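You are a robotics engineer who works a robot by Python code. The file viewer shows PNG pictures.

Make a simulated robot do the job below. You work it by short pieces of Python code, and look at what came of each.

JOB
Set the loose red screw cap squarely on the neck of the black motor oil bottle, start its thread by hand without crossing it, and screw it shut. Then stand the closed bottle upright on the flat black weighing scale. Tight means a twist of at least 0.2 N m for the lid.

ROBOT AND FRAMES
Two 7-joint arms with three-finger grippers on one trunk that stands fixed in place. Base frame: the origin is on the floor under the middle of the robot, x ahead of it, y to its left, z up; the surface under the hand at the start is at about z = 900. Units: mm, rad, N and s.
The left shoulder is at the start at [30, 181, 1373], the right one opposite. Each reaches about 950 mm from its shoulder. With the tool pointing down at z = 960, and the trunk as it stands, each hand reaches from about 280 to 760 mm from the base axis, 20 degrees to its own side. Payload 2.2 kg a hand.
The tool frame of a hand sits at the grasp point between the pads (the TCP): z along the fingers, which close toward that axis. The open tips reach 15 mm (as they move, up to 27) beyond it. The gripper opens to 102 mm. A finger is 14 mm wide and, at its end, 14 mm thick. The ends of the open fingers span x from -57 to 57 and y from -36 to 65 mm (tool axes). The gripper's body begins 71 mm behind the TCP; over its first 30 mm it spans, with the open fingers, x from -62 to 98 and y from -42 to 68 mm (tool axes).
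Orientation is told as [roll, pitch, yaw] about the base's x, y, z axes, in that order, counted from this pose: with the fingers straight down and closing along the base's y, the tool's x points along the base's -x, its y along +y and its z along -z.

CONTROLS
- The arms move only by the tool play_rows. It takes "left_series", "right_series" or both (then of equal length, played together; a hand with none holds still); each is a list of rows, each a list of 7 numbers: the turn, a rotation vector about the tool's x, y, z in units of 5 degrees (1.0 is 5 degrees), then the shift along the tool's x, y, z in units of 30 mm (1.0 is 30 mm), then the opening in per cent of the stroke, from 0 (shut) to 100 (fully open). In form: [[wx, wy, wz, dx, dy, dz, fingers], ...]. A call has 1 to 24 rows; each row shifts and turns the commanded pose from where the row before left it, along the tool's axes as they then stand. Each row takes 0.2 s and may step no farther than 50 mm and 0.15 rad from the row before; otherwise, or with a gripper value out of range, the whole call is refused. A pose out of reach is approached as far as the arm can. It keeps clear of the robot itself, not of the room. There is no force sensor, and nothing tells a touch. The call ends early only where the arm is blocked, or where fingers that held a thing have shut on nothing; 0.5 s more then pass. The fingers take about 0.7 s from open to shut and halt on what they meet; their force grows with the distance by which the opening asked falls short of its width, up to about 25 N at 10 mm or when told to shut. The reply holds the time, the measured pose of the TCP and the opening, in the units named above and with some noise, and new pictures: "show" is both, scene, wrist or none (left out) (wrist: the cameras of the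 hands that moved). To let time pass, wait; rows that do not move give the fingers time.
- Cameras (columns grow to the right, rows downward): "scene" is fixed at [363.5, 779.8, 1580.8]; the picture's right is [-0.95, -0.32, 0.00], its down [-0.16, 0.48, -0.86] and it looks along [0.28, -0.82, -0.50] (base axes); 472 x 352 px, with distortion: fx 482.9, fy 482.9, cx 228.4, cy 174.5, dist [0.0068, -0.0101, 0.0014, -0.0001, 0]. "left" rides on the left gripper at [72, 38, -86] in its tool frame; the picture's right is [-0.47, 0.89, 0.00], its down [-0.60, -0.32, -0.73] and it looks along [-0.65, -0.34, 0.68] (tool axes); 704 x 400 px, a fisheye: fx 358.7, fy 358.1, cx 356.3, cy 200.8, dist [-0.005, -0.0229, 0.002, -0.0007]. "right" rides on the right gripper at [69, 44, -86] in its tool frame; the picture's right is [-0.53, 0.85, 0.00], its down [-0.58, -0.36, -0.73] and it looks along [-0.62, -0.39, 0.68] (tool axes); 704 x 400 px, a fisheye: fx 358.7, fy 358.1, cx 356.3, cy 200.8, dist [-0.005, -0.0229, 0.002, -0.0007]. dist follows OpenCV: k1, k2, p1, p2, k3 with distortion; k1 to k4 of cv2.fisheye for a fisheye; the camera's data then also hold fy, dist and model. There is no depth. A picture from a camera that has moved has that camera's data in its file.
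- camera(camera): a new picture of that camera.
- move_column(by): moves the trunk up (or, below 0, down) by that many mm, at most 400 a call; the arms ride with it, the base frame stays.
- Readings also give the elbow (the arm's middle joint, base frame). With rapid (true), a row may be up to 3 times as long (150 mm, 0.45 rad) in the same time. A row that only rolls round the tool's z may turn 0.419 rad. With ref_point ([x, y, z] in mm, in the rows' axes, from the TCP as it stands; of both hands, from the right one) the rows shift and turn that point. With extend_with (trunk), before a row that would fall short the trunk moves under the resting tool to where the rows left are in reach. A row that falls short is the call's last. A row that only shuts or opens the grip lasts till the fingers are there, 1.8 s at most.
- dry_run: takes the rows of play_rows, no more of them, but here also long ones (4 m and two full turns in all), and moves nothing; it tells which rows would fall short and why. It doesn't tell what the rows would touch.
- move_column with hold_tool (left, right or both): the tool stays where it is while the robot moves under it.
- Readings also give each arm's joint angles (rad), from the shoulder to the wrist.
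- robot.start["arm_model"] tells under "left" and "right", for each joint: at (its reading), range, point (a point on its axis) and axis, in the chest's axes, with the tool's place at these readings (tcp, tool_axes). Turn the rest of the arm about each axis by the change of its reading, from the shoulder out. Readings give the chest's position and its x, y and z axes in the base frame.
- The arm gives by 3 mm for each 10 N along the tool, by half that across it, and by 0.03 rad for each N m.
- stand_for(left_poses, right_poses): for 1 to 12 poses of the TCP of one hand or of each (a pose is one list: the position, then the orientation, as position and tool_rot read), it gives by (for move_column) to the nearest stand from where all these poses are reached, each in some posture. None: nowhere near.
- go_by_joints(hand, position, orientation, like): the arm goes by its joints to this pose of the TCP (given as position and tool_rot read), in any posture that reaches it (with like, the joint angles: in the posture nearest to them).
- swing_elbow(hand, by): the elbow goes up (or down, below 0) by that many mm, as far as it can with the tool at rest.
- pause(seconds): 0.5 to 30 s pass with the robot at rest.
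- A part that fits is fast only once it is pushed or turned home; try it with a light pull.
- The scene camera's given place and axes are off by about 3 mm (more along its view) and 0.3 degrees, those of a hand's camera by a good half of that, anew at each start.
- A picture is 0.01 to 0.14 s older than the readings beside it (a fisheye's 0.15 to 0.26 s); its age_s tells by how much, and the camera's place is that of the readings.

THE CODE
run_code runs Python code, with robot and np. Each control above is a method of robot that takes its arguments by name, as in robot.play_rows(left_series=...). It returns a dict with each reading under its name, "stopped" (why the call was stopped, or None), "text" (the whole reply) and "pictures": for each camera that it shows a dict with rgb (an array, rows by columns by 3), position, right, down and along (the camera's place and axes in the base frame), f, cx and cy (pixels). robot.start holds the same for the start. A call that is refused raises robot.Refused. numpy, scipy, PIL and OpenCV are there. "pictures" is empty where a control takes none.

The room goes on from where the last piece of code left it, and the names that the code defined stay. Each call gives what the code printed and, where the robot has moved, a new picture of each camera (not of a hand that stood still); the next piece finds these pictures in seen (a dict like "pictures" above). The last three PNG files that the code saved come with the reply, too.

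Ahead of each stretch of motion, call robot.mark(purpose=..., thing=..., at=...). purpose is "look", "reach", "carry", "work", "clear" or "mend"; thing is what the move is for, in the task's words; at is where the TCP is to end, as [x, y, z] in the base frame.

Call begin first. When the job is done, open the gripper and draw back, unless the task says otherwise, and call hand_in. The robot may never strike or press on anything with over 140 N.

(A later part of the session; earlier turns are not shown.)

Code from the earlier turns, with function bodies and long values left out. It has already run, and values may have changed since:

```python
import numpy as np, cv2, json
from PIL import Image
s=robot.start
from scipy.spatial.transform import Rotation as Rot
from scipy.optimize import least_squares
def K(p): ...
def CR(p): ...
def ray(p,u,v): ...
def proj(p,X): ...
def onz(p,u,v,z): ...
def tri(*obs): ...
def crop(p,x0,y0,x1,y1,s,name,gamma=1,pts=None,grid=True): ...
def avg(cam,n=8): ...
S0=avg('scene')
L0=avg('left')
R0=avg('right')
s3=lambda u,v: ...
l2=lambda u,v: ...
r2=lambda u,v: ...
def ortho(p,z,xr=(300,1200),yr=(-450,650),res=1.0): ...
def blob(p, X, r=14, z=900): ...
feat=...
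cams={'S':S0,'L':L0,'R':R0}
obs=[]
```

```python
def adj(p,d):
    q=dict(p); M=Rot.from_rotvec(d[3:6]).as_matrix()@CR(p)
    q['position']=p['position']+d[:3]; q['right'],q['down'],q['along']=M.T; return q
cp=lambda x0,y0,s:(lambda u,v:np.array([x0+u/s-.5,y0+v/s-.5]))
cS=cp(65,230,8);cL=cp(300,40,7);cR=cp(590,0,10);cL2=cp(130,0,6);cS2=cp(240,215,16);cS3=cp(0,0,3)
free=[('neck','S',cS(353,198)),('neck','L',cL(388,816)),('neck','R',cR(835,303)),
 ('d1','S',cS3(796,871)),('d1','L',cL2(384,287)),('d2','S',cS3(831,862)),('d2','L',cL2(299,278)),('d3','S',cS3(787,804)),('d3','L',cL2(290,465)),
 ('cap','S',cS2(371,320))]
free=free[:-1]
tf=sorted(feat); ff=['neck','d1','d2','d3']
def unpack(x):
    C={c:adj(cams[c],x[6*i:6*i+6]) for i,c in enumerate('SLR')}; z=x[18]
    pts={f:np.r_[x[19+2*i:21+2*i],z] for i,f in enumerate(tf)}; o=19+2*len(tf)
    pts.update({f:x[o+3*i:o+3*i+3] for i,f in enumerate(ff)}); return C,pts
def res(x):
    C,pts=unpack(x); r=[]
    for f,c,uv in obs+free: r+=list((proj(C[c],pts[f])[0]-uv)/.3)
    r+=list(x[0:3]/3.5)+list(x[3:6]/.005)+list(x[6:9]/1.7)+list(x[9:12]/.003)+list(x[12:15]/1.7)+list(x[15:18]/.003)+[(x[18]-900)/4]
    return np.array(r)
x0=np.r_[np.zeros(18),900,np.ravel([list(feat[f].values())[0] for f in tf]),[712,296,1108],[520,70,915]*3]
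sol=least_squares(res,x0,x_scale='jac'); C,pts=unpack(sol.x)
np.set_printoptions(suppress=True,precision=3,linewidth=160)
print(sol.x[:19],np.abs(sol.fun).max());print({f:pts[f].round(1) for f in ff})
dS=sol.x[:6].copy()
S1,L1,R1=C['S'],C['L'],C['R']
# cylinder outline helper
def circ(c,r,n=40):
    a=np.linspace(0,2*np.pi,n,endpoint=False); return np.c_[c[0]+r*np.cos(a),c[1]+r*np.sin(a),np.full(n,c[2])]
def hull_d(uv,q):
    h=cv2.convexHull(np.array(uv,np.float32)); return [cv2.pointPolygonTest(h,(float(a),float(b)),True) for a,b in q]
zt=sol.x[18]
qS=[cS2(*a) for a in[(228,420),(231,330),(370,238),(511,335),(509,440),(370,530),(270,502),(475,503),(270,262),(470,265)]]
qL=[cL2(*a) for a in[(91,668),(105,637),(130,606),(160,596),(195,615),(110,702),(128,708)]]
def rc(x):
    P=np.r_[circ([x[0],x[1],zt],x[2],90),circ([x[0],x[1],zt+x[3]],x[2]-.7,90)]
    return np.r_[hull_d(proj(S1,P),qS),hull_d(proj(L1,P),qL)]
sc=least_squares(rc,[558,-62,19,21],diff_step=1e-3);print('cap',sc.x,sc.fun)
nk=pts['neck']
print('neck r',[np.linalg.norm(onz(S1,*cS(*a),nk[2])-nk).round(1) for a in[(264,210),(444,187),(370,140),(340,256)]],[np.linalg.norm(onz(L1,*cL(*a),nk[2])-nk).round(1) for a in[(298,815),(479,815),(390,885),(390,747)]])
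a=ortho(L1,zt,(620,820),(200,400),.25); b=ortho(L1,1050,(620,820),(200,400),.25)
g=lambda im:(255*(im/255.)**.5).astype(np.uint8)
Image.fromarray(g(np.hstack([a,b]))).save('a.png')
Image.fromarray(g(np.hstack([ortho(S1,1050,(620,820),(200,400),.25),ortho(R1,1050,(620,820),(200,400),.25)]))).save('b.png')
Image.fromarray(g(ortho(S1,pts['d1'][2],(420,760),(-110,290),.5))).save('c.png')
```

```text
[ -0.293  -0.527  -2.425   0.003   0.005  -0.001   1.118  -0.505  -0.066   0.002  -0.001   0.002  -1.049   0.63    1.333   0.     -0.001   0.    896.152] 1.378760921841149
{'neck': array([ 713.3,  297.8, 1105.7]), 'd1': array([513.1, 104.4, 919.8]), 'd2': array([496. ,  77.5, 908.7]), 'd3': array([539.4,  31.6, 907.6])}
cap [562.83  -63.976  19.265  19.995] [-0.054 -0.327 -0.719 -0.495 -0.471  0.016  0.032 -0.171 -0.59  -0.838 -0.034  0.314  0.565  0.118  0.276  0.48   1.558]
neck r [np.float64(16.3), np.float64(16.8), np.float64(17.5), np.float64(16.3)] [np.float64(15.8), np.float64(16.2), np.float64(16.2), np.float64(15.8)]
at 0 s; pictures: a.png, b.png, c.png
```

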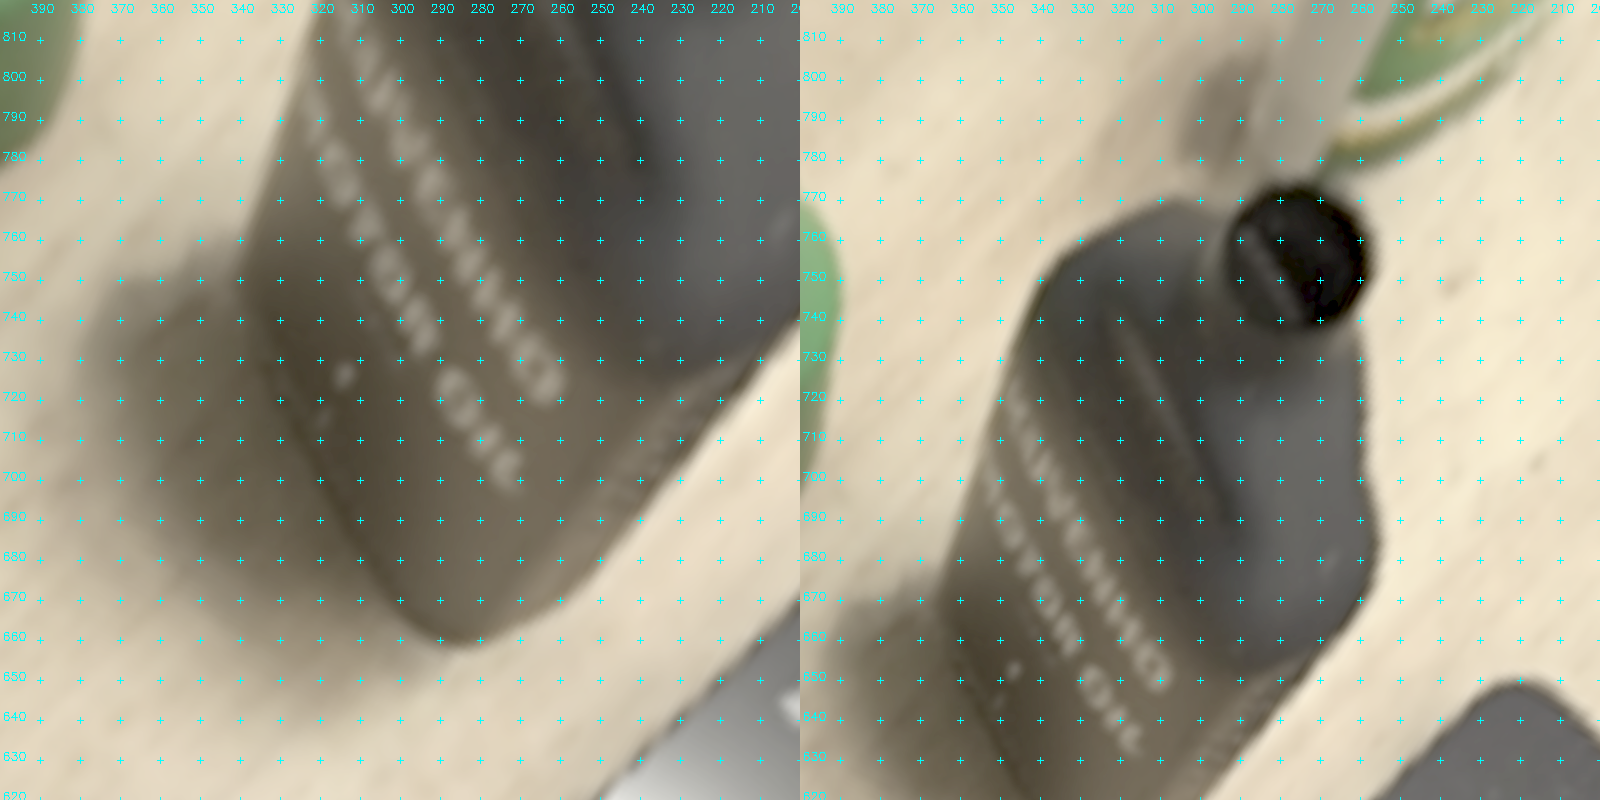

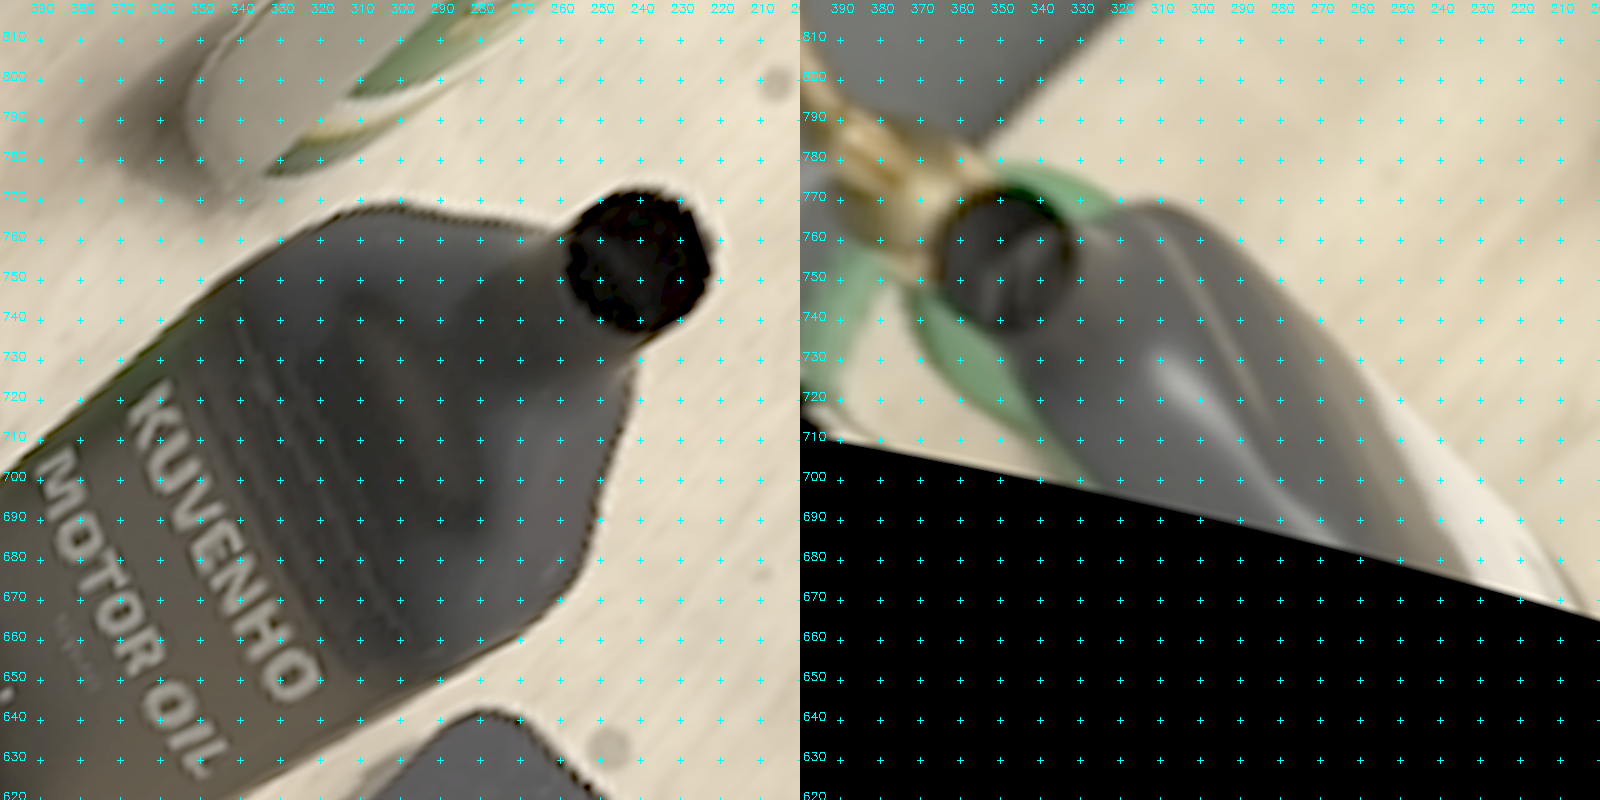

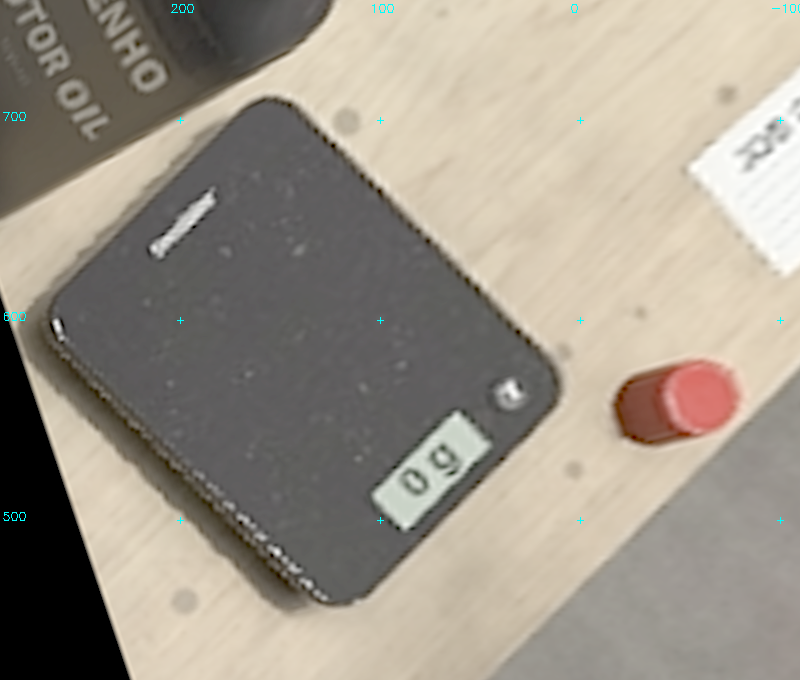

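```python
def rrect(c,yaw,a,b,r,z,n=10):
    P=[]
    for k,(sx,sy) in enumerate([(1,1),(-1,1),(-1,-1),(1,-1)]):
        t=np.linspace(0,np.pi/2,n)+k*np.pi/2; P.append(np.c_[sx*(a-r)+r*np.cos(t),sy*(b-r)+r*np.sin(t)])
    P=np.vstack(P); Q=np.vstack([np.linspace(P[i],P[(i+1)%len(P)],max(1,int(np.linalg.norm(P[i]-P[(i+1)%len(P)])/4)),endpoint=False) for i in range(len(P))])
    R=np.array([[np.cos(yaw),-np.sin(yaw)],[np.sin(yaw),np.cos(yaw)]]); Q=Q@R.T+c[:2]; return np.c_[Q,np.full(len(Q),z)]
def sdf(P,c,yaw,a,b,r):
    R=np.array([[np.cos(yaw),-np.sin(yaw)],[np.sin(yaw),np.cos(yaw)]]); q=np.abs((P[...,:2]-c)@R)-[a-r,b-r]
    return np.linalg.norm(np.clip(q,0,None),axis=-1)+np.minimum(q.max(-1),0)-r
side=[(L1,cL(*a)) for a in[(140,285),(122,385),(105,485),(628,380),(645,500),(660,610)]]+[(S1,cS(*a)) for a in[(97,610),(135,790),(172,960),(706,520),(724,740),(741,930)]]+[(R1,cR(*a)) for a in[(460,305),(560,378)]]
bot=[(L1,cL(*a)) for a in[(175,180),(215,130),(270,107),(330,125),(400,163),(480,212),(560,262)]]
top=[(L1,cL(*a)) for a in[(103,575),(125,615),(662,700),(640,742)]]+[(S1,cS(*a)) for a in[(87,480),(100,420),(693,385),(670,335)]]
def rb(x):
    r=[]
    for p,uv in side+bot+top:
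        o,d=ray(p,*uv); z=np.linspace(zt+2,x[6],300); P=o+np.outer((z-o[2])/d[2],d)
        r.append(sdf(P,x[:2],*x[2:6]).min())
    return np.r_[r,(x[:2]-nk[:2])*.5]
sb=least_squares(rb,[713,298,.45,51,28,14,1055],x_scale=[1,1,.02,1,1,1,1]);print(sb.x,np.degrees(sb.x[2]),sb.fun)
B=sb.x
Pm=np.vstack([rrect(B[:2],*B[2:6],z) for z in(zt+2,980,B[6])]+[circ(nk,16)])
crop(S1,65,230,175,352,6,'a.png',.5,proj(S1,Pm)); crop(L1,300,40,420,180,6,'b.png',.5,proj(L1,Pm))
# text points on the wide face
for a,b in [((180,648),(632,572)),((612,600),(300,372)),((653,713),(272,280)),((430,904),(473,287))]:
    print(tri((S1,*cS(*a)),(L1,*cL(*b))))
# finger geometry of left hand from scene + left camera
RB=np.diag([-1.,1,-1])
def RM(rpy): return Rot.from_euler('xyz',rpy).as_matrix()@RB
def RPY(R): return Rot.from_matrix(R@RB.T).as_euler('xyz')
pl=np.array(s['left_position']);Rl=RM(s['left_tool_rot'])
cg=cp(100,0,5)
e=np.array([np.cos(-np.pi/6),np.sin(-np.pi/6),0]); n=Rl@np.array([.5,.866,0])
for nm,a in dict(tip=(728,792),padtop=(730,590),knuckle=(771,573),prox_in_lo=(722,555),prox_in_hi=(603,425),prox_out=(655,375)).items():
    o,d=ray(S1,*cg(*a)); X=o+d*((pl-o)@n)/(d@n); t=Rl.T@(X-pl); print(nm,round(t@e,1),round(t[2],1))
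```

```text
[ 713.385  297.673    0.517   58.27    26.609   19.262 1045.949] 29.64768775436781 [ 0.656  0.612  0.47   0.433  0.223  0.036  0.385  0.412  0.227  0.753 -0.147 -0.483 -0.062 -0.325 -0.886 -1.656 -0.542  0.421  0.731  0.016 -0.734 -0.826
 -0.008 -0.739  0.719 -1.039 -0.434  0.891  0.891  0.063 -0.08 ]
(array([ 738.1,  340.3, 1022.9]), [1.0, 1.0])
(array([ 665.4,  303.1, 1023.3]), [1.2, 1.2])
(array([661.4, 298. , 988.2]), [0.3, 0.3])
(array([701.6, 324.7, 947.3]), [0.2, 0.2])
tip 58.7 16.6
padtop 58.2 -27.9
knuckle 66.3 -30.8
prox_in_lo 56.5 -35.3
prox_in_hi 33.5 -63.0
prox_out 43.2 -71.9
at 0 s; pictures: a.png, b.png
```

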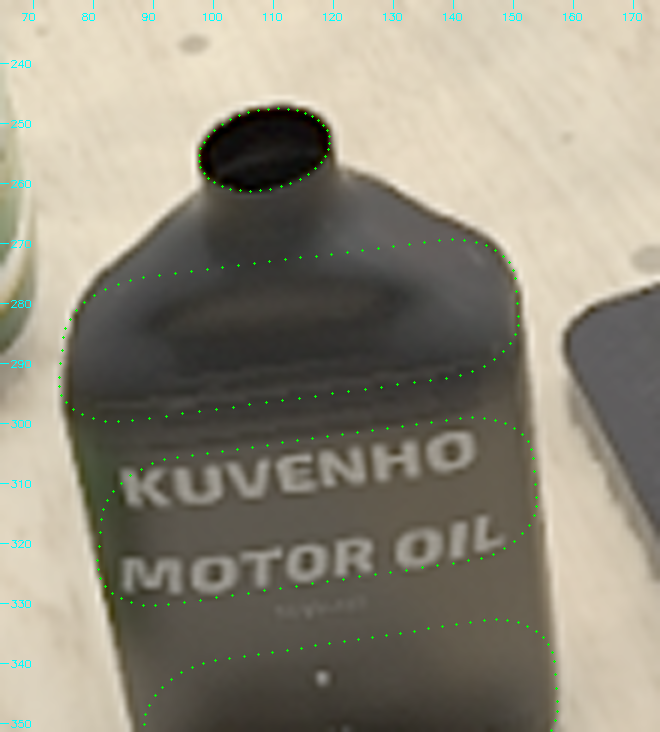

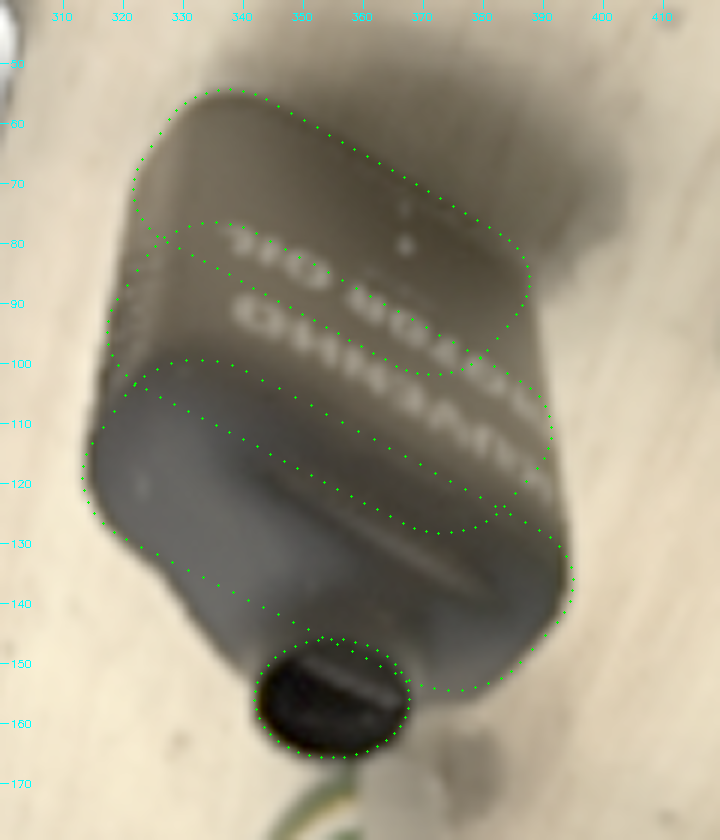

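```python
def sdf2(P,c,yaw,a,b,n):
    R=np.array([[np.cos(yaw),-np.sin(yaw)],[np.sin(yaw),np.cos(yaw)]]); q=np.abs((P[...,:2]-c)@R)+1e-9
    F=((q[...,0]/a)**n+(q[...,1]/b)**n)**(1/n); g=np.hypot((q[...,0]/a/F)**(n-1)/a,(q[...,1]/b/F)**(n-1)/b); return (F-1)/g
txt=np.array([[738.1,340.3],[665.4,303.1],[661.4,298],[701.6,324.7]])
def rb2(x):
    r=[]
    for p,uv in side+bot+top:
        o,d=ray(p,*uv); z=np.linspace(zt+2,x[6],300); P=o+np.outer((z-o[2])/d[2],d)
        r.append(sdf2(P,x[:2],*x[2:6]).min())
    return np.r_[r,(x[:2]-nk[:2])*.5,sdf2(txt,x[:2],*x[2:6])*.3]
sb=least_squares(rb2,[713,298,.5,57,28,4,1046],x_scale=[1,1,.02,1,1,.2,1]);print(sb.x,np.degrees(sb.x[2]),sb.fun); B2=sb.x
AM=s['arm_model']; CH=np.array(s['chest position']); CA=np.array(s['chest axes']).T
def fk(h,q,dz=0):
    m=AM[h]; R=np.eye(3); t=np.zeros(3); pts=[]
    for i in range(7):
        p=np.array(m['point'][i]); a=np.array(m['axis'][i]); a=a/np.linalg.norm(a); pts.append(R@p+t)
        Ri=Rot.from_rotvec(a*(q[i]-m['at'][i])).as_matrix(); t=t+R@(p-Ri@p); R=R@Ri
    off=CH+[0,0,dz]
    return CA@(R@np.array(m['tcp'])+t)+off, CA@R@np.array(m['tool_axes']).T, np.array(pts)@CA.T+off
def ik(h,p,R,q0,dz=0,w=.5):
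    rg=np.array(AM[h]['range']); q0=np.clip(q0,rg[:,0]+1e-3,rg[:,1]-1e-3)
    def f(q):
        a,b,_=fk(h,q,dz); return np.r_[a-p,300*Rot.from_matrix(b@R.T).as_rotvec(),w*(q-q0)]
    r=least_squares(f,q0,bounds=(rg[:,0],rg[:,1])); return r.x,np.linalg.norm(r.fun[:6])
print(fk('left',s['left_joint angles'])[:2])
def side_R(yaw,pitch,up=True):
    z=np.array([np.cos(yaw)*np.cos(pitch),np.sin(yaw)*np.cos(pitch),-np.sin(pitch)]); y=np.array([np.sin(yaw),-np.cos(yaw),0])*(1 if up else -1)
    return np.c_[np.cross(y,z),y,z]
yawB=B2[2]; uB=np.array([np.cos(yawB),np.sin(yawB),0]); cB=np.array([B2[0],B2[1],0])
qr=np.array(s['right_joint angles']);ql=np.array(s['left_joint angles'])
for dz in(0,-100):
  for pit in(0,10,20):
    for up in(True,False):
        R=side_R(yawB,np.radians(pit),up); p=cB-10*uB-12*R[:,1]+[0,0,992]; out=[]
        for w in([0,-.7,0],[0,-.7,2.8],[0,-.7,-2.8],[2.5,.7,0],[-2.5,.7,0]):
            q,e=ik('right',p,R,np.r_[-.9,1.2,.3,.8,w],dz)
            if e<1 and not any(np.abs(q-o)[4:].max()<.3 for o in out): out.append(q); print(dz,pit,up,q,fk('right',q,dz)[2][3].round())
for p in([562,-63,925],[713,298,1115],[713,298,1160]):
    q,e=ik('left',np.array(p),RM([0,0,0]),ql); print(p,q,e,fk('left',q)[2][3].round())
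```

```text
[ 713.543  297.414    0.507   58.092   27.473    4.241 1045.784] 29.06781680017917 [ 0.315  0.271  0.127  0.454  0.244  0.056  0.413  0.441  0.257  0.922  0.022 -0.225 -0.006 -0.273 -0.737 -1.544 -0.245  0.227  0.041 -0.458 -0.435 -1.125
  0.881 -0.814  0.943 -0.847 -0.862  1.059  0.507  0.142 -0.21  -0.01   0.649  0.287  0.654]
(array([ 529.383,  392.846, 1365.087]), array([[-1.   ,  0.001,  0.002],
       [ 0.001,  1.   ,  0.   ],
       [-0.002,  0.   , -1.   ]]))
0 0 True [-0.443  1.987  0.148  0.471 -0.053 -0.868  2.86 ] [ 310.   13. 1222.]
0 0 False [-0.399  1.943  0.192  0.474 -0.109 -0.872 -0.253] [ 319.   -0. 1226.]
0 10 True [-0.467  1.787  0.292  0.561  0.055 -0.736  2.791] [ 324.   12. 1268.]
0 10 False [-0.423  1.762  0.286  0.601 -0.006 -0.745 -0.32 ] [ 334.   -1. 1273.]
0 20 True [-0.489  1.655  0.406  0.542  0.212 -0.541  2.671] [ 326.   12. 1297.]
0 20 True [-0.489  1.644  0.682  0.138 -2.862  0.404 -0.546] [ 293.    7. 1261.]
0 20 False [-0.447  1.664  0.291  0.685  0.132 -0.573 -0.42 ] [ 343.   -0. 1308.]
-100 0 True [-0.501  1.536  0.42   0.726  0.021 -0.944  2.823] [ 335.    7. 1236.]
-100 0 False [-0.458  1.513  0.422  0.75  -0.031 -0.946 -0.295] [ 343.   -7. 1239.]
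-100 10 True [-0.523  1.413  0.482  0.766  0.131 -0.759  2.755] [ 334.    4. 1270.]
-100 10 False [-0.481  1.413  0.421  0.843  0.072 -0.774 -0.357] [ 346.   -9. 1276.]
-100 20 True [-0.543  1.306  0.595  0.684  0.312 -0.53   2.608] [ 327.    1. 1289.]
-100 20 True [-0.543  1.376  0.384  0.877 -2.854  0.581 -0.504] [ 339.    5. 1302.]
-100 20 False [-0.502  1.36   0.374  0.908  0.22  -0.579 -0.468] [ 348.  -10. 1305.]
-100 20 False [-0.502  1.233  0.813  0.462 -2.862  0.45   2.607] [ 316.  -16. 1272.]
[562, -63, 925] [-0.279  1.295  0.321  1.066 -0.582  0.643  0.783] 0.0023208383718032 [ 382.   86. 1411.]
[713, 298, 1115] [ 0.177  1.183 -0.042  0.833 -0.382  1.133 -0.017] 0.0027875432304983253 [ 385.  278. 1458.]
[713, 298, 1160] [ 0.155  1.126 -0.055  0.844 -0.373  1.195 -0.02 ] 0.0027790835600305223 [ 379.  278. 1482.]
at 0 s; pictures: none, as the robot has not moved
```

```python
from scipy.interpolate import CubicSpline
def segd(a,b,c,d):
    t=np.linspace(0,1,25)[:,None]; P=a+(b-a)*t; Q=c+(d-c)*t
    return np.linalg.norm(P[:,None]-Q[None],axis=2).min()
def caps(h,q):
    p,R,J=fk(h,q); T=lambda v:p+R@np.array(v,float)
    return [(J[2],J[3],60),(J[3],J[4],55),(J[4],J[5],52),(J[5],T([0,0,-100]),55),(T([75,42,-95]),T([75,42,-90]),25)]+[(T([58*c,58*s_,-35]),T([58*c,58*s_,15]),14) for c,s_ in[(0,1),(.866,-.5),(-.866,-.5)]]
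def gap(ql,qr): return min(segd(a,b,c,d)-r-r2_ for a,b,r in caps('left',ql) for c,d,r2_ in caps('right',qr))
RG=side_R(yawB,np.radians(10)); pG=cB-10*uB-12.3*RG[:,1]+[0,0,990]
pW=np.array([600,-265,1180.]); RW=side_R(np.radians(15),np.radians(10))
qW,e=ik('right',pW,RW,np.array([0,.9,.5,1.5,0,-1,2.7]));print(qW,e,fk('right',qW)[2][[3,5]].round())
for t in np.linspace(0,1,6): print(fk('right',qr+(qW-qr)*t)[0].round(),round(gap(ql,qr+(qW-qr)*t)))
for z in(929,1000):
    qc,e=ik('left',np.array([562,-63,z]),RM([0,0,1.9]),np.r_[ql[:6],2.6]);print(qc,e,gap(qc,qW),gap(qc,qr))
qn,e=ik('left',np.array([713,298,1115]),RM([0,0,2.8]),np.r_[ql[:6],2.6]); qG,e=ik('right',pG,RG,qW); print(qG,e,gap(qn,qG))
qP,e=ik('right',pG-100*RG[:,2],RG,qG);print('pre',qP,e)
poses=[[*pG,*RPY(RG)],[*(pG-100*RG[:,2]),*RPY(RG)]]
for yw in(15,29,45):
    R=side_R(np.radians(yw),np.radians(10)); u=np.array([np.cos(np.radians(yw)),np.sin(np.radians(yw)),0]); p=np.array([595,145,1008])-10*u-12*R[:,1]
    print(yw,ik('right',p,R,qG)); poses.append([*p,*RPY(R)])
print(robot.stand_for(right_poses=np.array(poses).tolist())['text'])
print(robot.stand_for(left_poses=[[562,-63,929,0,0,1.9],[713,298,1160,0,0,2.8],[713,298,1110,0,0,0],[713,298,1110,0,0,-2.8]])['text'])
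print(RPY(RW),RPY(RG))
```

```text
[ 0.481  0.536  0.468  1.883 -0.731 -1.122  2.967] 0.0015882603500395234 [[ 273. -380. 1544.]
 [ 383. -323. 1220.]]
[ 523.  -61. 1365.] 332
[ 592.  -99. 1285.] 356
[ 635. -142. 1224.] 374
[ 650. -183. 1185.] 386
[ 638. -223. 1171.] 401
[ 600. -265. 1180.] 415
[-0.282  1.314  0.256  1.121 -0.587  0.637  2.693] 0.0011096662252523671 106.36382491293827 -6.232650723940111
[-0.324  1.153  0.261  1.23  -0.539  0.686  2.679] 0.0009140703109719254 66.08713133227818 -38.473144075177
[-0.466  1.867  0.079  0.736  0.051 -0.777  2.795] 0.005591421494848663 8.294905580194566
pre [-0.474  1.532  0.307  1.195  0.049 -1.129  2.813] 0.0010480502947007792
15 (array([-0.423,  1.406,  0.418,  1.399,  0.23 , -1.396,  2.812]), np.float64(0.001320109564058507))
29 (array([-0.275,  1.358,  0.41 ,  1.462, -0.148, -1.325,  2.805]), np.float64(0.0013737871551497676))
45 (array([-0.124,  1.344,  0.341,  1.485, -0.579, -1.18 ,  2.857]), np.float64(0.0014731600546019942))
by: -300.0
by: None
[-0.     1.396 -2.88 ] [-0.     1.396 -2.634]
at 0 s; pictures: scene
```

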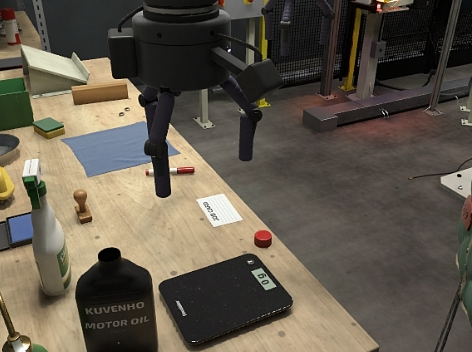

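```python
for p in poses: print(np.round(p,2),robot.stand_for(right_poses=[list(map(float,p))])['text'])
for p in [[562,-63,929,0,0,1.9],[562,-63,929,0,0,1.0],[562,-63,929,0,0,0],[713,298,1160,0,0,2.8],[713,298,1160,0,0,2.0],[713,298,1160,0,0,0],[713,298,1110,0,0,0],[713,298,1110,0,0,-2.8],[700,290,1110,0,0,0],[680,290,1110,0,0,0],[650,280,1110,0,0,0]]:
    print(p,robot.stand_for(left_poses=[p])['text'])
def row(p0,R0_,p1,R1_,g):
    return [*map(float,Rot.from_matrix(R0_.T@R1_).as_rotvec()/np.radians(5)),*map(float,R0_.T@(np.array(p1)-p0)/30),float(g)]
print(robot.dry_run(left_series=[row(pl,Rl,[713,298,1160],RM([0,0,0]),100),row(np.array([713,298,1160]),RM([0,0,0]),[713,298,1110],RM([0,0,0]),100)])['text'])
```

```text
[698.83 303.31 990.    -0.     1.4   -2.63] by: -300.0
[ 612.75  255.46 1007.36   -0.      1.4    -2.63] by: -100.0
[ 582.23  154.   1008.     -0.      1.4    -2.88] by: 0.0
[ 580.44  150.65 1008.      0.      1.4    -2.64] by: 0.0
[ 579.44  146.41 1008.     -0.      1.4    -2.36] by: 0.0
[562, -63, 929, 0, 0, 1.9] by: -100.0
[562, -63, 929, 0, 0, 1.0] by: 0.0
[562, -63, 929, 0, 0, 0] by: 0.0
[713, 298, 1160, 0, 0, 2.8] by: None
[713, 298, 1160, 0, 0, 2.0] by: None
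[713, 298, 1160, 0, 0, 0] by: None
[713, 298, 1110, 0, 0, 0] by: None
[713, 298, 1110, 0, 0, -2.8] by: None
[700, 290, 1110, 0, 0, 0] by: 0.0
[680, 290, 1110, 0, 0, 0] by: 0.0
[650, 280, 1110, 0, 0, 0] by: 0.0
every row is in reach
at 0 s; pictures: scene
```

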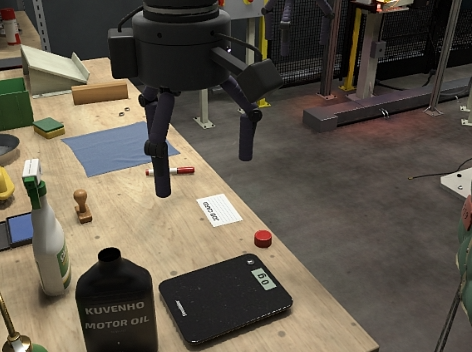

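```python
pr=np.array(s['right_position']);Rr=RM(s['right_tool_rot'])
def rows_from(p0,R0_,seq):
    out=[]
    for p,R,g in seq:
        out.append(row(np.array(p0,float),R0_,p,R,g)); p0,R0_=p,R
    return out
def dr(**k):
    try: return robot.dry_run(**k)['text']
    except robot.Refused as e: return 'REF '+str(e)
print(dr(left_series=rows_from(pl,Rl,[([x,298,1115],RM([0,0,0]),100) for x in(705,713,718,723,728,733,738,743)])))
print(dr(left_series=rows_from(pl,Rl,[([713,298,1160],RM([0,0,2.8]),100)]+[([713,298,1115],RM([0,0,y]),100) for y in(2.8,1,-1,-2.8)])))
for pit in(10,20):
    RG_=side_R(yawB,np.radians(pit)); pG_=cB-10*uB-12.3*RG_[:,1]+[0,0,990]
    qW=np.array([0.1,.9,.4,1.5,0,-.9,2.6]); seq=[]
    for q in [np.array([-.1,.5,.3,1.5,0,.6,1.2]),np.array([0,.6,.3,1.5,0,.2,1.6]),np.array([0.05,.7,.3,1.5,0,-.2,2]),qW]:
        a,b,_=fk('right',q); seq.append((a,b,100))
    seq+=[(pG_-d*uB,RG_,100) for d in(100,50,20,0,-10,-20)]
    print(pit,fk('right',qW)[0],dr(right_series=rows_from(pr,Rr,seq)))
```

```text
every row is in reach
every row is in reach
10 [ 732.007 -161.758 1106.804] right hand would fall short: row 4, 5, 6, 7, 8, 9, 10 (row 4: joint 3 at its end (1 is at the shoulder); short by 51.0 mm and 0.524 rad; another posture of the arm reaches the last pose; with extend_with the robot looks for a place from which the rows are in reach)
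20 [ 732.007 -161.758 1106.804] right hand would fall short: row 4, 5, 6, 7, 8, 9, 10 (row 4: joint 3 at its end (1 is at the shoulder); short by 51.0 mm and 0.524 rad; another posture of the arm reaches the last pose; with extend_with the robot looks for a place from which the rows are in reach)
at 0 s; pictures: scene
```

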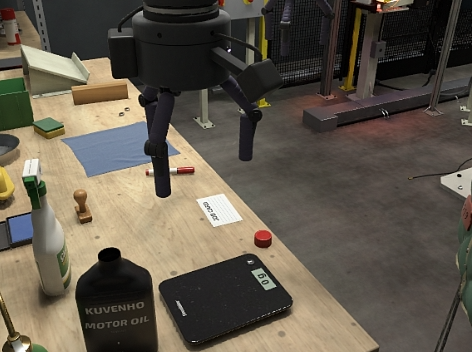

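```python
print(dr(left_series=rows_from(pl,Rl,[([713,298,1115],RM([0,0,y]),100) for y in(2.7,2.8,2.85,2.9,2.95,3.0,3.05,3.1)])))
from scipy.spatial.transform import Slerp
def slerp(A,B_,t): return A@Rot.from_rotvec(t*Rot.from_matrix(A.T@B_).as_rotvec()).as_matrix()
qc,e=ik('left',np.array([562,-63,1010]),RM([0,0,1.9]),np.r_[ql[:6],2.6])
for qW in ([0.25,.7,.4,1.7,0,-.8,2.55],[0.3,.6,.45,1.85,-.1,-.9,2.55],[0.35,.6,.45,1.85,-.2,-.9,2.6]):
    qW=np.array(qW); a,b,J=fk('right',qW); print(a.round(),b[:,2],b[:,0],'gap',round(gap(qc,qW)),J[[3,5]].round().tolist())
    q=qW; o=[]
    for t in np.linspace(0,1,6)[1:]:
        q,e=ik('right',a+(pG-110*RG[:,2]-a)*t,slerp(b,RG,t),q); o.append(q[4:].round(2).tolist())
    print(o)
```

```text
every row is in reach
[ 674. -265. 1115.] [ 0.881 -0.071 -0.468] [0.473 0.167 0.865] gap 49 [[325.0, -320.0, 1529.0], [472.0, -248.0, 1222.0]]
[[-0.01, -0.95, 2.61], [-0.01, -1.07, 2.67], [0.01, -1.15, 2.72], [0.03, -1.17, 2.77], [0.05, -1.14, 2.81]]
[ 622. -267. 1121.] [ 0.888 -0.04  -0.458] [0.456 0.209 0.865] gap 52 [[304.0, -336.0, 1545.0], [419.0, -257.0, 1226.0]]
[[-0.07, -1.04, 2.6], [-0.04, -1.14, 2.65], [-0.0, -1.2, 2.71], [0.03, -1.2, 2.77], [0.05, -1.14, 2.81]]
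[ 616. -278. 1117.] [ 0.893 -0.009 -0.45 ] [0.442 0.2   0.874] gap 62 [[300.0, -349.0, 1540.0], [412.0, -276.0, 1219.0]]
[[-0.15, -1.05, 2.62], [-0.09, -1.15, 2.67], [-0.03, -1.21, 2.72], [0.01, -1.2, 2.77], [0.05, -1.14, 2.81]]
at 0 s; pictures: scene
```

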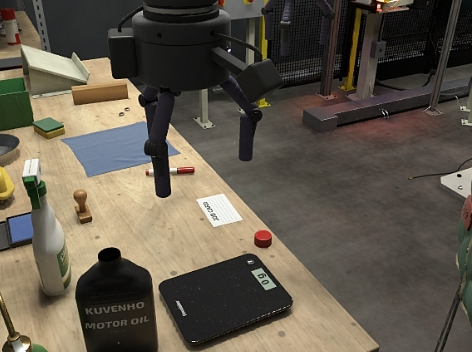

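```python
qW=np.array([0.35,.6,.45,1.85,-.2,-.9,2.6]); pW,RW,_=fk('right',qW)
u_,_,v_=np.linalg.svd(RW); RW=u_@v_
robot.mark(purpose='reach',thing='black motor oil bottle',at=pW.round().tolist())
r=robot.go_by_joints(hand='right',position=pW.tolist(),orientation=RPY(RW).tolist(),like=qW.tolist())
print(pW,RPY(RW));print(r['text'])
last=r
def pose(h,r=None):
    r=r or last; return np.array(r[h+'_position']),RM(r[h+'_tool_rot'])
seq=[(pG-d*uB,RG,100) for d in(110,50,20,0,-10,-20)]
print(dr(right_series=rows_from(*pose('right'),seq)))
```

```text
[ 616.29  -277.626 1116.784] [ 0.386  1.064 -2.716]
t: 4.8
left_position: [533.3, 393.2, 1362.9]
left_tool_rot: [-0.002, 0.001, -0.002]
left_opening: 100.0
left_joint angles: [0.241, 0.377, -0.01, 1.473, -0.36, 1.236, -0.134]
left_elbow: [197.7, 334.5, 1674.7]
right_position: [616.4, -278.1, 1116.3]
right_tool_rot: [0.382, 1.06, -2.716]
right_opening: 99.7
right_joint angles: [0.356, 0.581, 0.457, 1.859, -0.208, -0.894, 2.604]
right_elbow: [293.3, -345.3, 1545.1]
trunk travel left (down, up): [-457.0, 83.0]
chest position: [5.3, 0.7, 1370.2]
chest axes: [[1.0, 0.0, -0.0032], [0.0, 1.0, -0.0002], [0.0032, 0.0002, 1.0]]
every row is in reach
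at 5 s; pictures: scene, right
```

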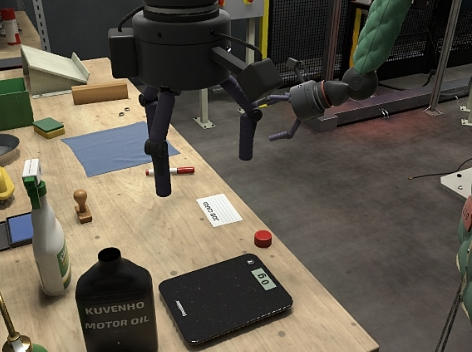

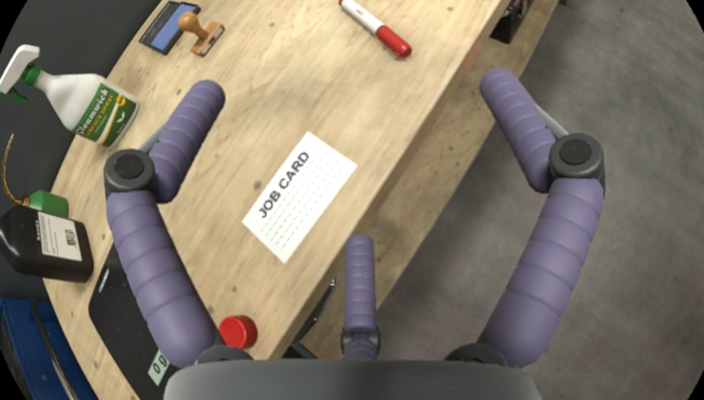

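```python
Ra=avg('right')
views={'S':('scene',S0),'L':('left',L0),'R':('right',R0),'Ra':('right',Ra)}
def adjc(p,d):   # correction in the camera's own axes
    M=CR(p); return adj(p,np.r_[M@d[:3],M@d[3:6]])
def addknots(name,fs,pts_):
    for f in fs:
        uv,cc=blob(views[name][1],pts_[f][:2],r=11 if f in('k1','k2','k4') else 8,z=pts_[f][2]); obs.append((f,name,uv)); print(f,cc.round(1),pts_[f].round(1),uv.round(1))
Image.fromarray(ortho(Ra,zt,(450,1000),(-400,400),.7)).save('a.png')
crop(Ra,135,300,275,395,8,'b.png',.8,proj(Ra,np.r_[circ([*sc.x[:2],zt],19),circ([*sc.x[:2],zt+20],19)]))
crop(Ra,0,185,130,300,8,'c.png',.6,proj(Ra,Pm))
```

```text
at 5 s; pictures: a.png, b.png, c.png
```

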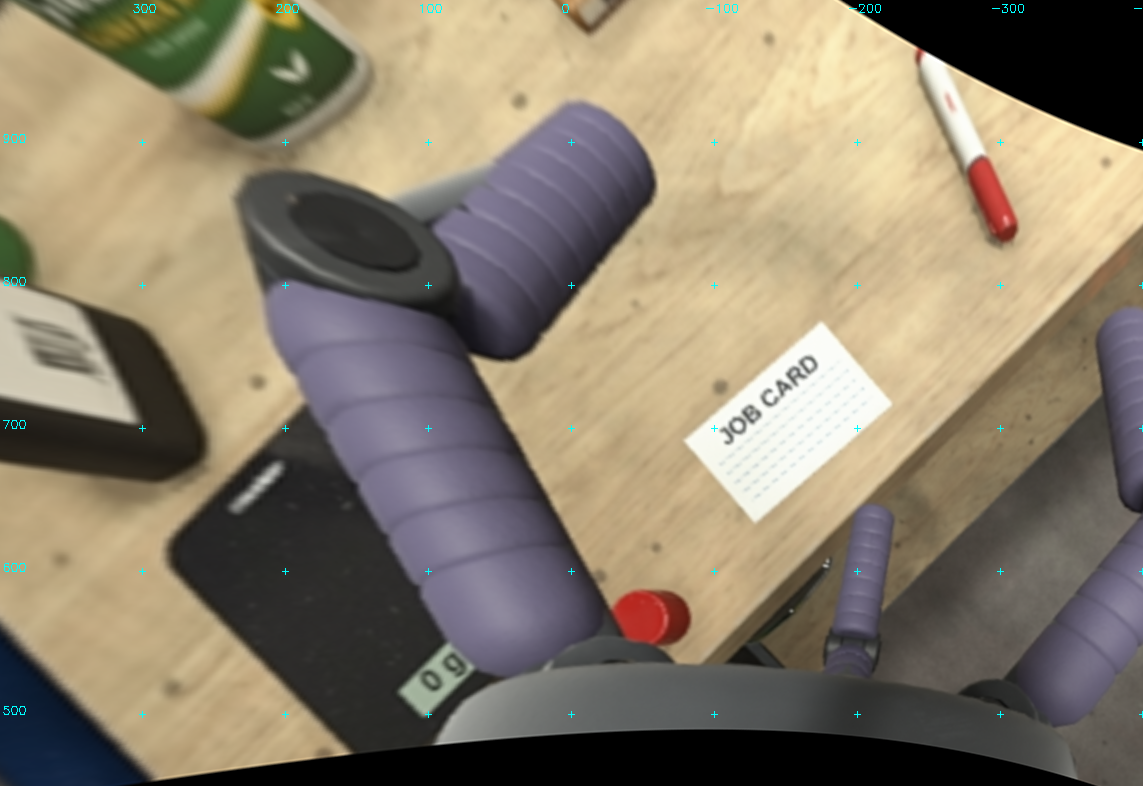

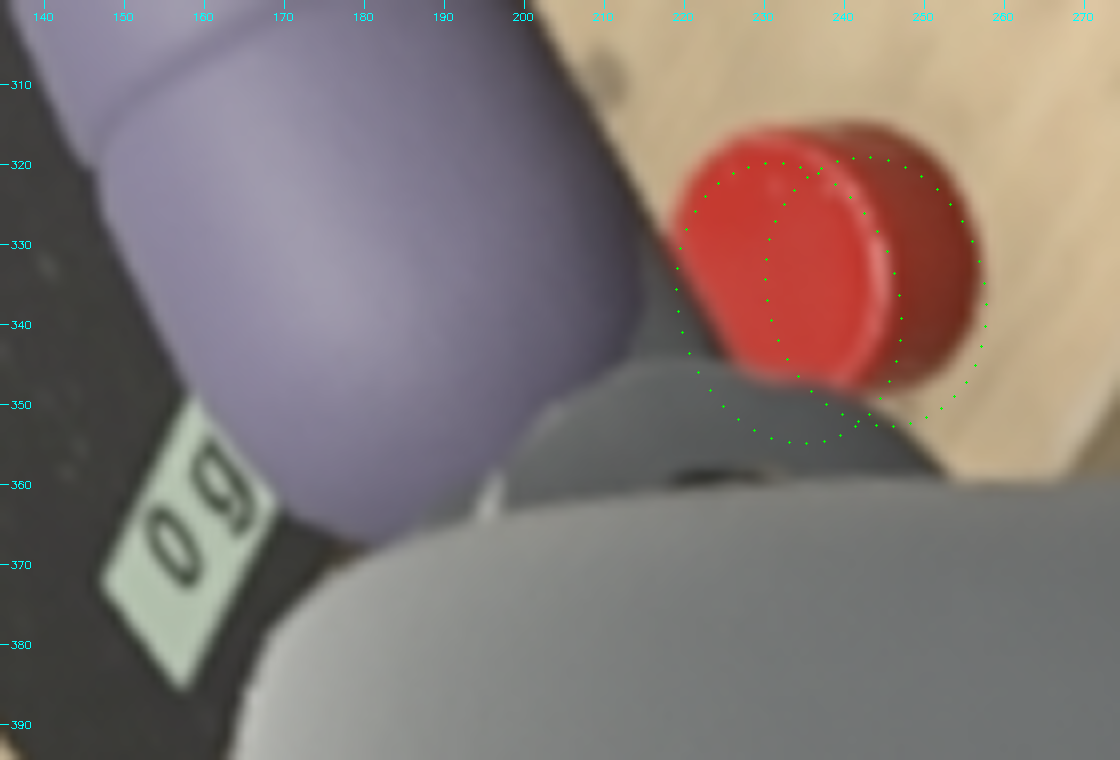

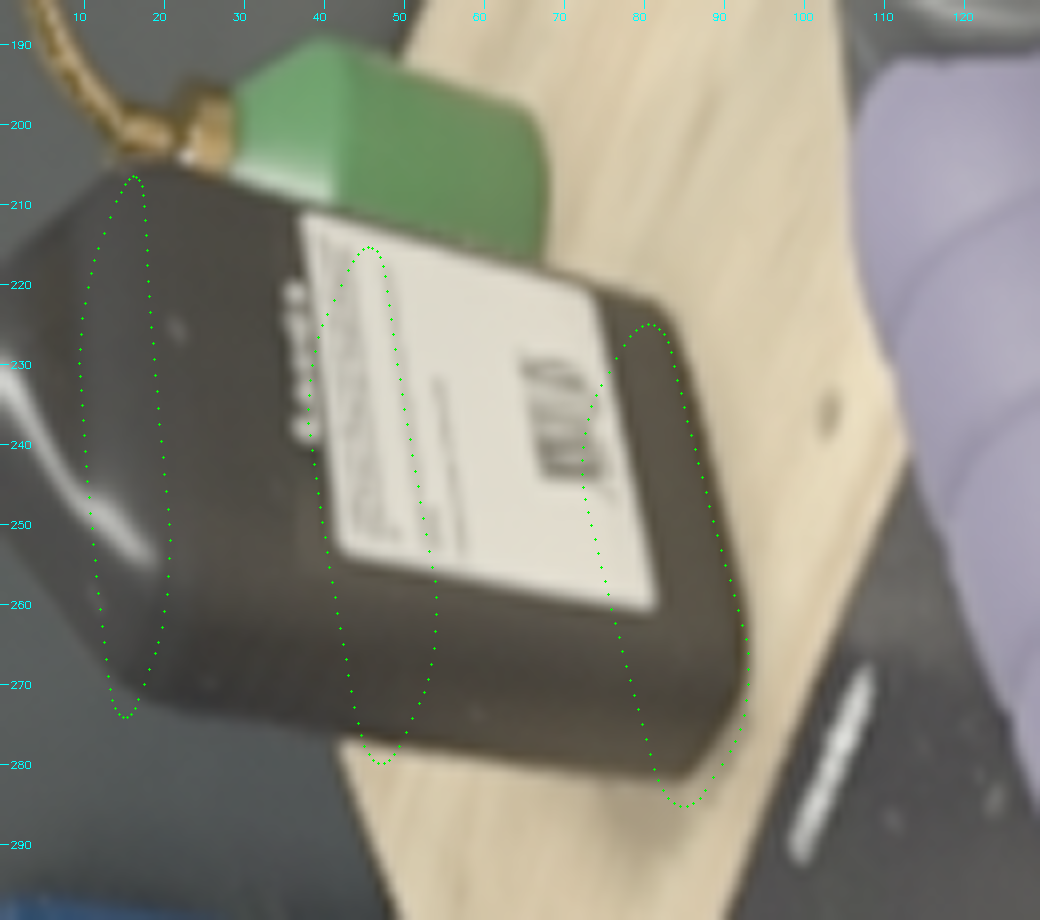

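```python
addknots('Ra',['k2','k4','k5','k6','k7'],pts)
c_=cp(135,300,8)
free+= [('d1','Ra',c_(99,580)),('d2','Ra',c_(183,692))]
PT={k:np.array(v) for k,v in pts.items()}
def BA(extra=None):
    global V,PT,DC,zt
    tf=sorted({f for f,_,_ in obs}); ff=sorted({f for f,_,_ in free}); vn=[v for v in views if views[v][0]!='scene']
    def un(x):
        D={c:x[6*i:6*i+6] for i,c in enumerate(['scene','left','right'])}; o=19
        W={v:x[o+6*i:o+6*i+6] for i,v in enumerate(vn)}; o+=6*len(vn)
        Vv={v:adjc(p,D[c]+W.get(v,0)) for v,(c,p) in views.items()}
        P={f:np.r_[x[o+2*i:o+2*i+2],x[18]] for i,f in enumerate(tf)}; o+=2*len(tf)
        P.update({f:x[o+3*i:o+3*i+3] for i,f in enumerate(ff)}); return D,W,Vv,P
    def rs(x):
        D,W,Vv,P=un(x); r=[]
        for f,c,uv in obs+free: r+=list((proj(Vv[c],P[f])[0]-uv)/.4)
        r+=list(D['scene']/[3,3,5,.005,.005,.005])+list(D['left']/[1.7,1.7,2.5,.003,.003,.003])+list(D['right']/[1.7,1.7,2.5,.003,.003,.003])+[(x[18]-900)/5]
        for v in vn: r+=list(W[v]/[.7,.7,.7,.0015,.0015,.0015])
        if extra: r+=list(extra(D,Vv,P))
        return np.array(r)
    x0=np.r_[np.zeros(18),zt,np.zeros(6*len(vn)),np.ravel([PT[f][:2] for f in tf]),np.ravel([PT[f] for f in ff])]
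    so=least_squares(rs,x0,x_scale='jac',loss='soft_l1',f_scale=2); DC,W,V,PT_=un(so.x); PT.update(PT_); zt=so.x[18]
    print('zt',round(zt,1),'max res',np.abs(so.fun).max().round(1),DC); print({f:PT[f].round(1) for f in ff}); return so,W
so,W=BA(); print(W)
qRa=[c_(*a) for a in[(668,232),(700,160),(770,129),(850,121),(935,160),(982,260),(950,358),(900,388)]]
def rc(x):
    P=np.r_[circ([x[0],x[1],zt],x[2],90),circ([x[0],x[1],zt+x[3]],x[2]-.7,90)]
    return np.r_[hull_d(proj(V['S'],P),qS),hull_d(proj(V['L'],P),qL),hull_d(proj(V['Ra'],P),qRa)]
sc=least_squares(rc,[562,-62,19,21],diff_step=1e-3);print('cap',sc.x,sc.fun)
cap=sc.x.copy()
# motion helpers
CMD={'left':(pl.copy(),RM([0,0,0])),'right':(pW.copy(),RW.copy())}
def ease(n,ramp=.3):
    t=np.linspace(0,1,n*20+1); v=np.clip(np.minimum(t,1-t)/ramp,0,1); v=v*v*(3-2*v)+.03; c=np.r_[0,np.cumsum((v[1:]+v[:-1])/2)]; return (c/c[-1])[20::20]
def bez(P,t):
    P=np.array(P,float)
    while len(P)>1: P=P[:-1]*(1-t)+P[1:]*t
    return P[0]
def path(p0,R0_,g0,via,p1,R1_,g1,n,ramp=.3):
    P=[p0,*via,p1]; tt=np.linspace(0,1,200); Q=np.array([bez(P,t) for t in tt]); L=np.r_[0,np.cumsum(np.linalg.norm(np.diff(Q,axis=0),axis=1))]+tt*1e-6
    return [(bez(P,np.interp(e*L[-1],L,tt)),slerp(R0_,R1_,e),g0+(g1-g0)*e) for e in ease(n,ramp)]
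def brief(r):
    for h in('left','right'): print(h,r[h+'_position'],r[h+'_tool_rot'],r[h+'_opening'],r[h+'_joint angles'])
    print('t',r['t'],'stopped',r['stopped'],'chest',r['chest position'])
p0,R0_=pose('left'); hov=np.array([cap[0],cap[1],zt+85]); RC=RM([0,0,1.9])
seq=path(p0,R0_,100,[[cap[0]-10,cap[1]+40,1130]],hov,RC,66,20,.25)
q=ql; gs=[]
for p,R,g in seq: q,e=ik('left',p,R,q); gs.append(round(gap(q,np.array(last['right_joint angles']))))
rowsL=rows_from(p0,R0_,seq); print(gs,np.abs(rowsL).max(0),dr(left_series=rowsL))
```

```text
k2 [ 729.  -104.1] [ 725.2 -104.3  896.2] [257.  185.2]
k4 [929.5  36.5] [926.3  38.7 896.2] [178.5  91.4]
k5 [ 972.9 -138. ] [ 969.6 -137.2  896.2] [271.5  24.2]
k6 [ 886.6 -373.9] [ 883.2 -374.1  896.2] [449.8   8.5]
k7 [616.9 -59. ] [612.5 -59.3 896.2] [233.9 288.8]
zt 896.9 max res 1.4 {'scene': array([ 0.268,  1.861,  1.966, -0.004,  0.002, -0.001]), 'left': array([ 0.594,  0.891,  1.397, -0.001,  0.002,  0.   ]), 'right': array([ 1.441,  1.15 , -3.28 , -0.002, -0.001, -0.001])}
{'d1': array([515.4, 100.3, 914.8]), 'd2': array([497. ,  82. , 914.4]), 'd3': array([540.8,  31.8, 908.2]), 'neck': array([ 713.8,  298.3, 1107. ])}
{'L': array([ 0.099,  0.147,  0.106, -0.   ,  0.   ,  0.   ]), 'R': array([ 0.125, -0.004,  0.033, -0.   ,  0.   ,  0.   ]), 'Ra': array([ 0.101,  0.191, -0.252, -0.   , -0.   , -0.001])}
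cap [564.291 -63.411  19.326  20.34 ] [ 0.029 -0.225 -0.594 -0.519 -0.486  0.06   0.11  -0.164 -0.449 -0.749  0.004  0.299  0.572  0.173  0.369  0.572  1.663 -0.31  -0.077  0.017  0.055  0.121
 -0.526 -0.033  0.224]
[406, 406, 404, 402, 398, 395, 391, 362, 326, 290, 258, 222, 182, 145, 112, 87, 77, 77, 76, 75] [ 0.     0.002  1.439  0.915  1.1    1.025 99.856] every row is in reach
at 5 s; pictures: scene
```

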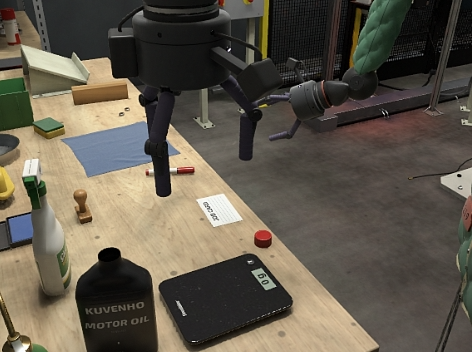

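```python
robot.mark(purpose='reach',thing='red screw cap',at=[float(cap[0]),float(cap[1]),929.])
last=robot.play_rows(left_series=rowsL); brief(last); print(hov,last['left_elbow'])
CMD['left']=(hov,RC)
La=avg('left'); Sa=avg('scene'); Rb=avg('right')
views['La']=('left',La)
La1=adjc(La,DC['left'])
Pc=np.r_[circ([*cap[:2],zt],19.2),circ([*cap[:2],zt+20.3],19.2)]
crop(La1,290,10,430,130,8,'a.png',.8,proj(La1,Pc))
Image.fromarray(ortho(La1,zt,(450,1000),(-400,400),.7)).save('b.png')
Image.fromarray(Rb['rgb'].astype(np.uint8)).save('c.png')
```

```text
left [564.8, -63.0, 981.9] [-0.005, -0.005, 1.904] 66.0 [-0.319, 1.115, 0.419, 1.1, -0.546, 0.693, 2.679]
right [616.8, -278.6, 1116.0] [0.378, 1.059, -2.719] 99.7 [0.353, 0.579, 0.457, 1.861, -0.204, -0.895, 2.602]
t 9.9 stopped None chest [5.8, -2.1, 1370.9]
[564.291 -63.411 981.867] [367.6, 93.4, 1459.3]
at 10 s; pictures: scene, left, a.png, b.png, c.png
```

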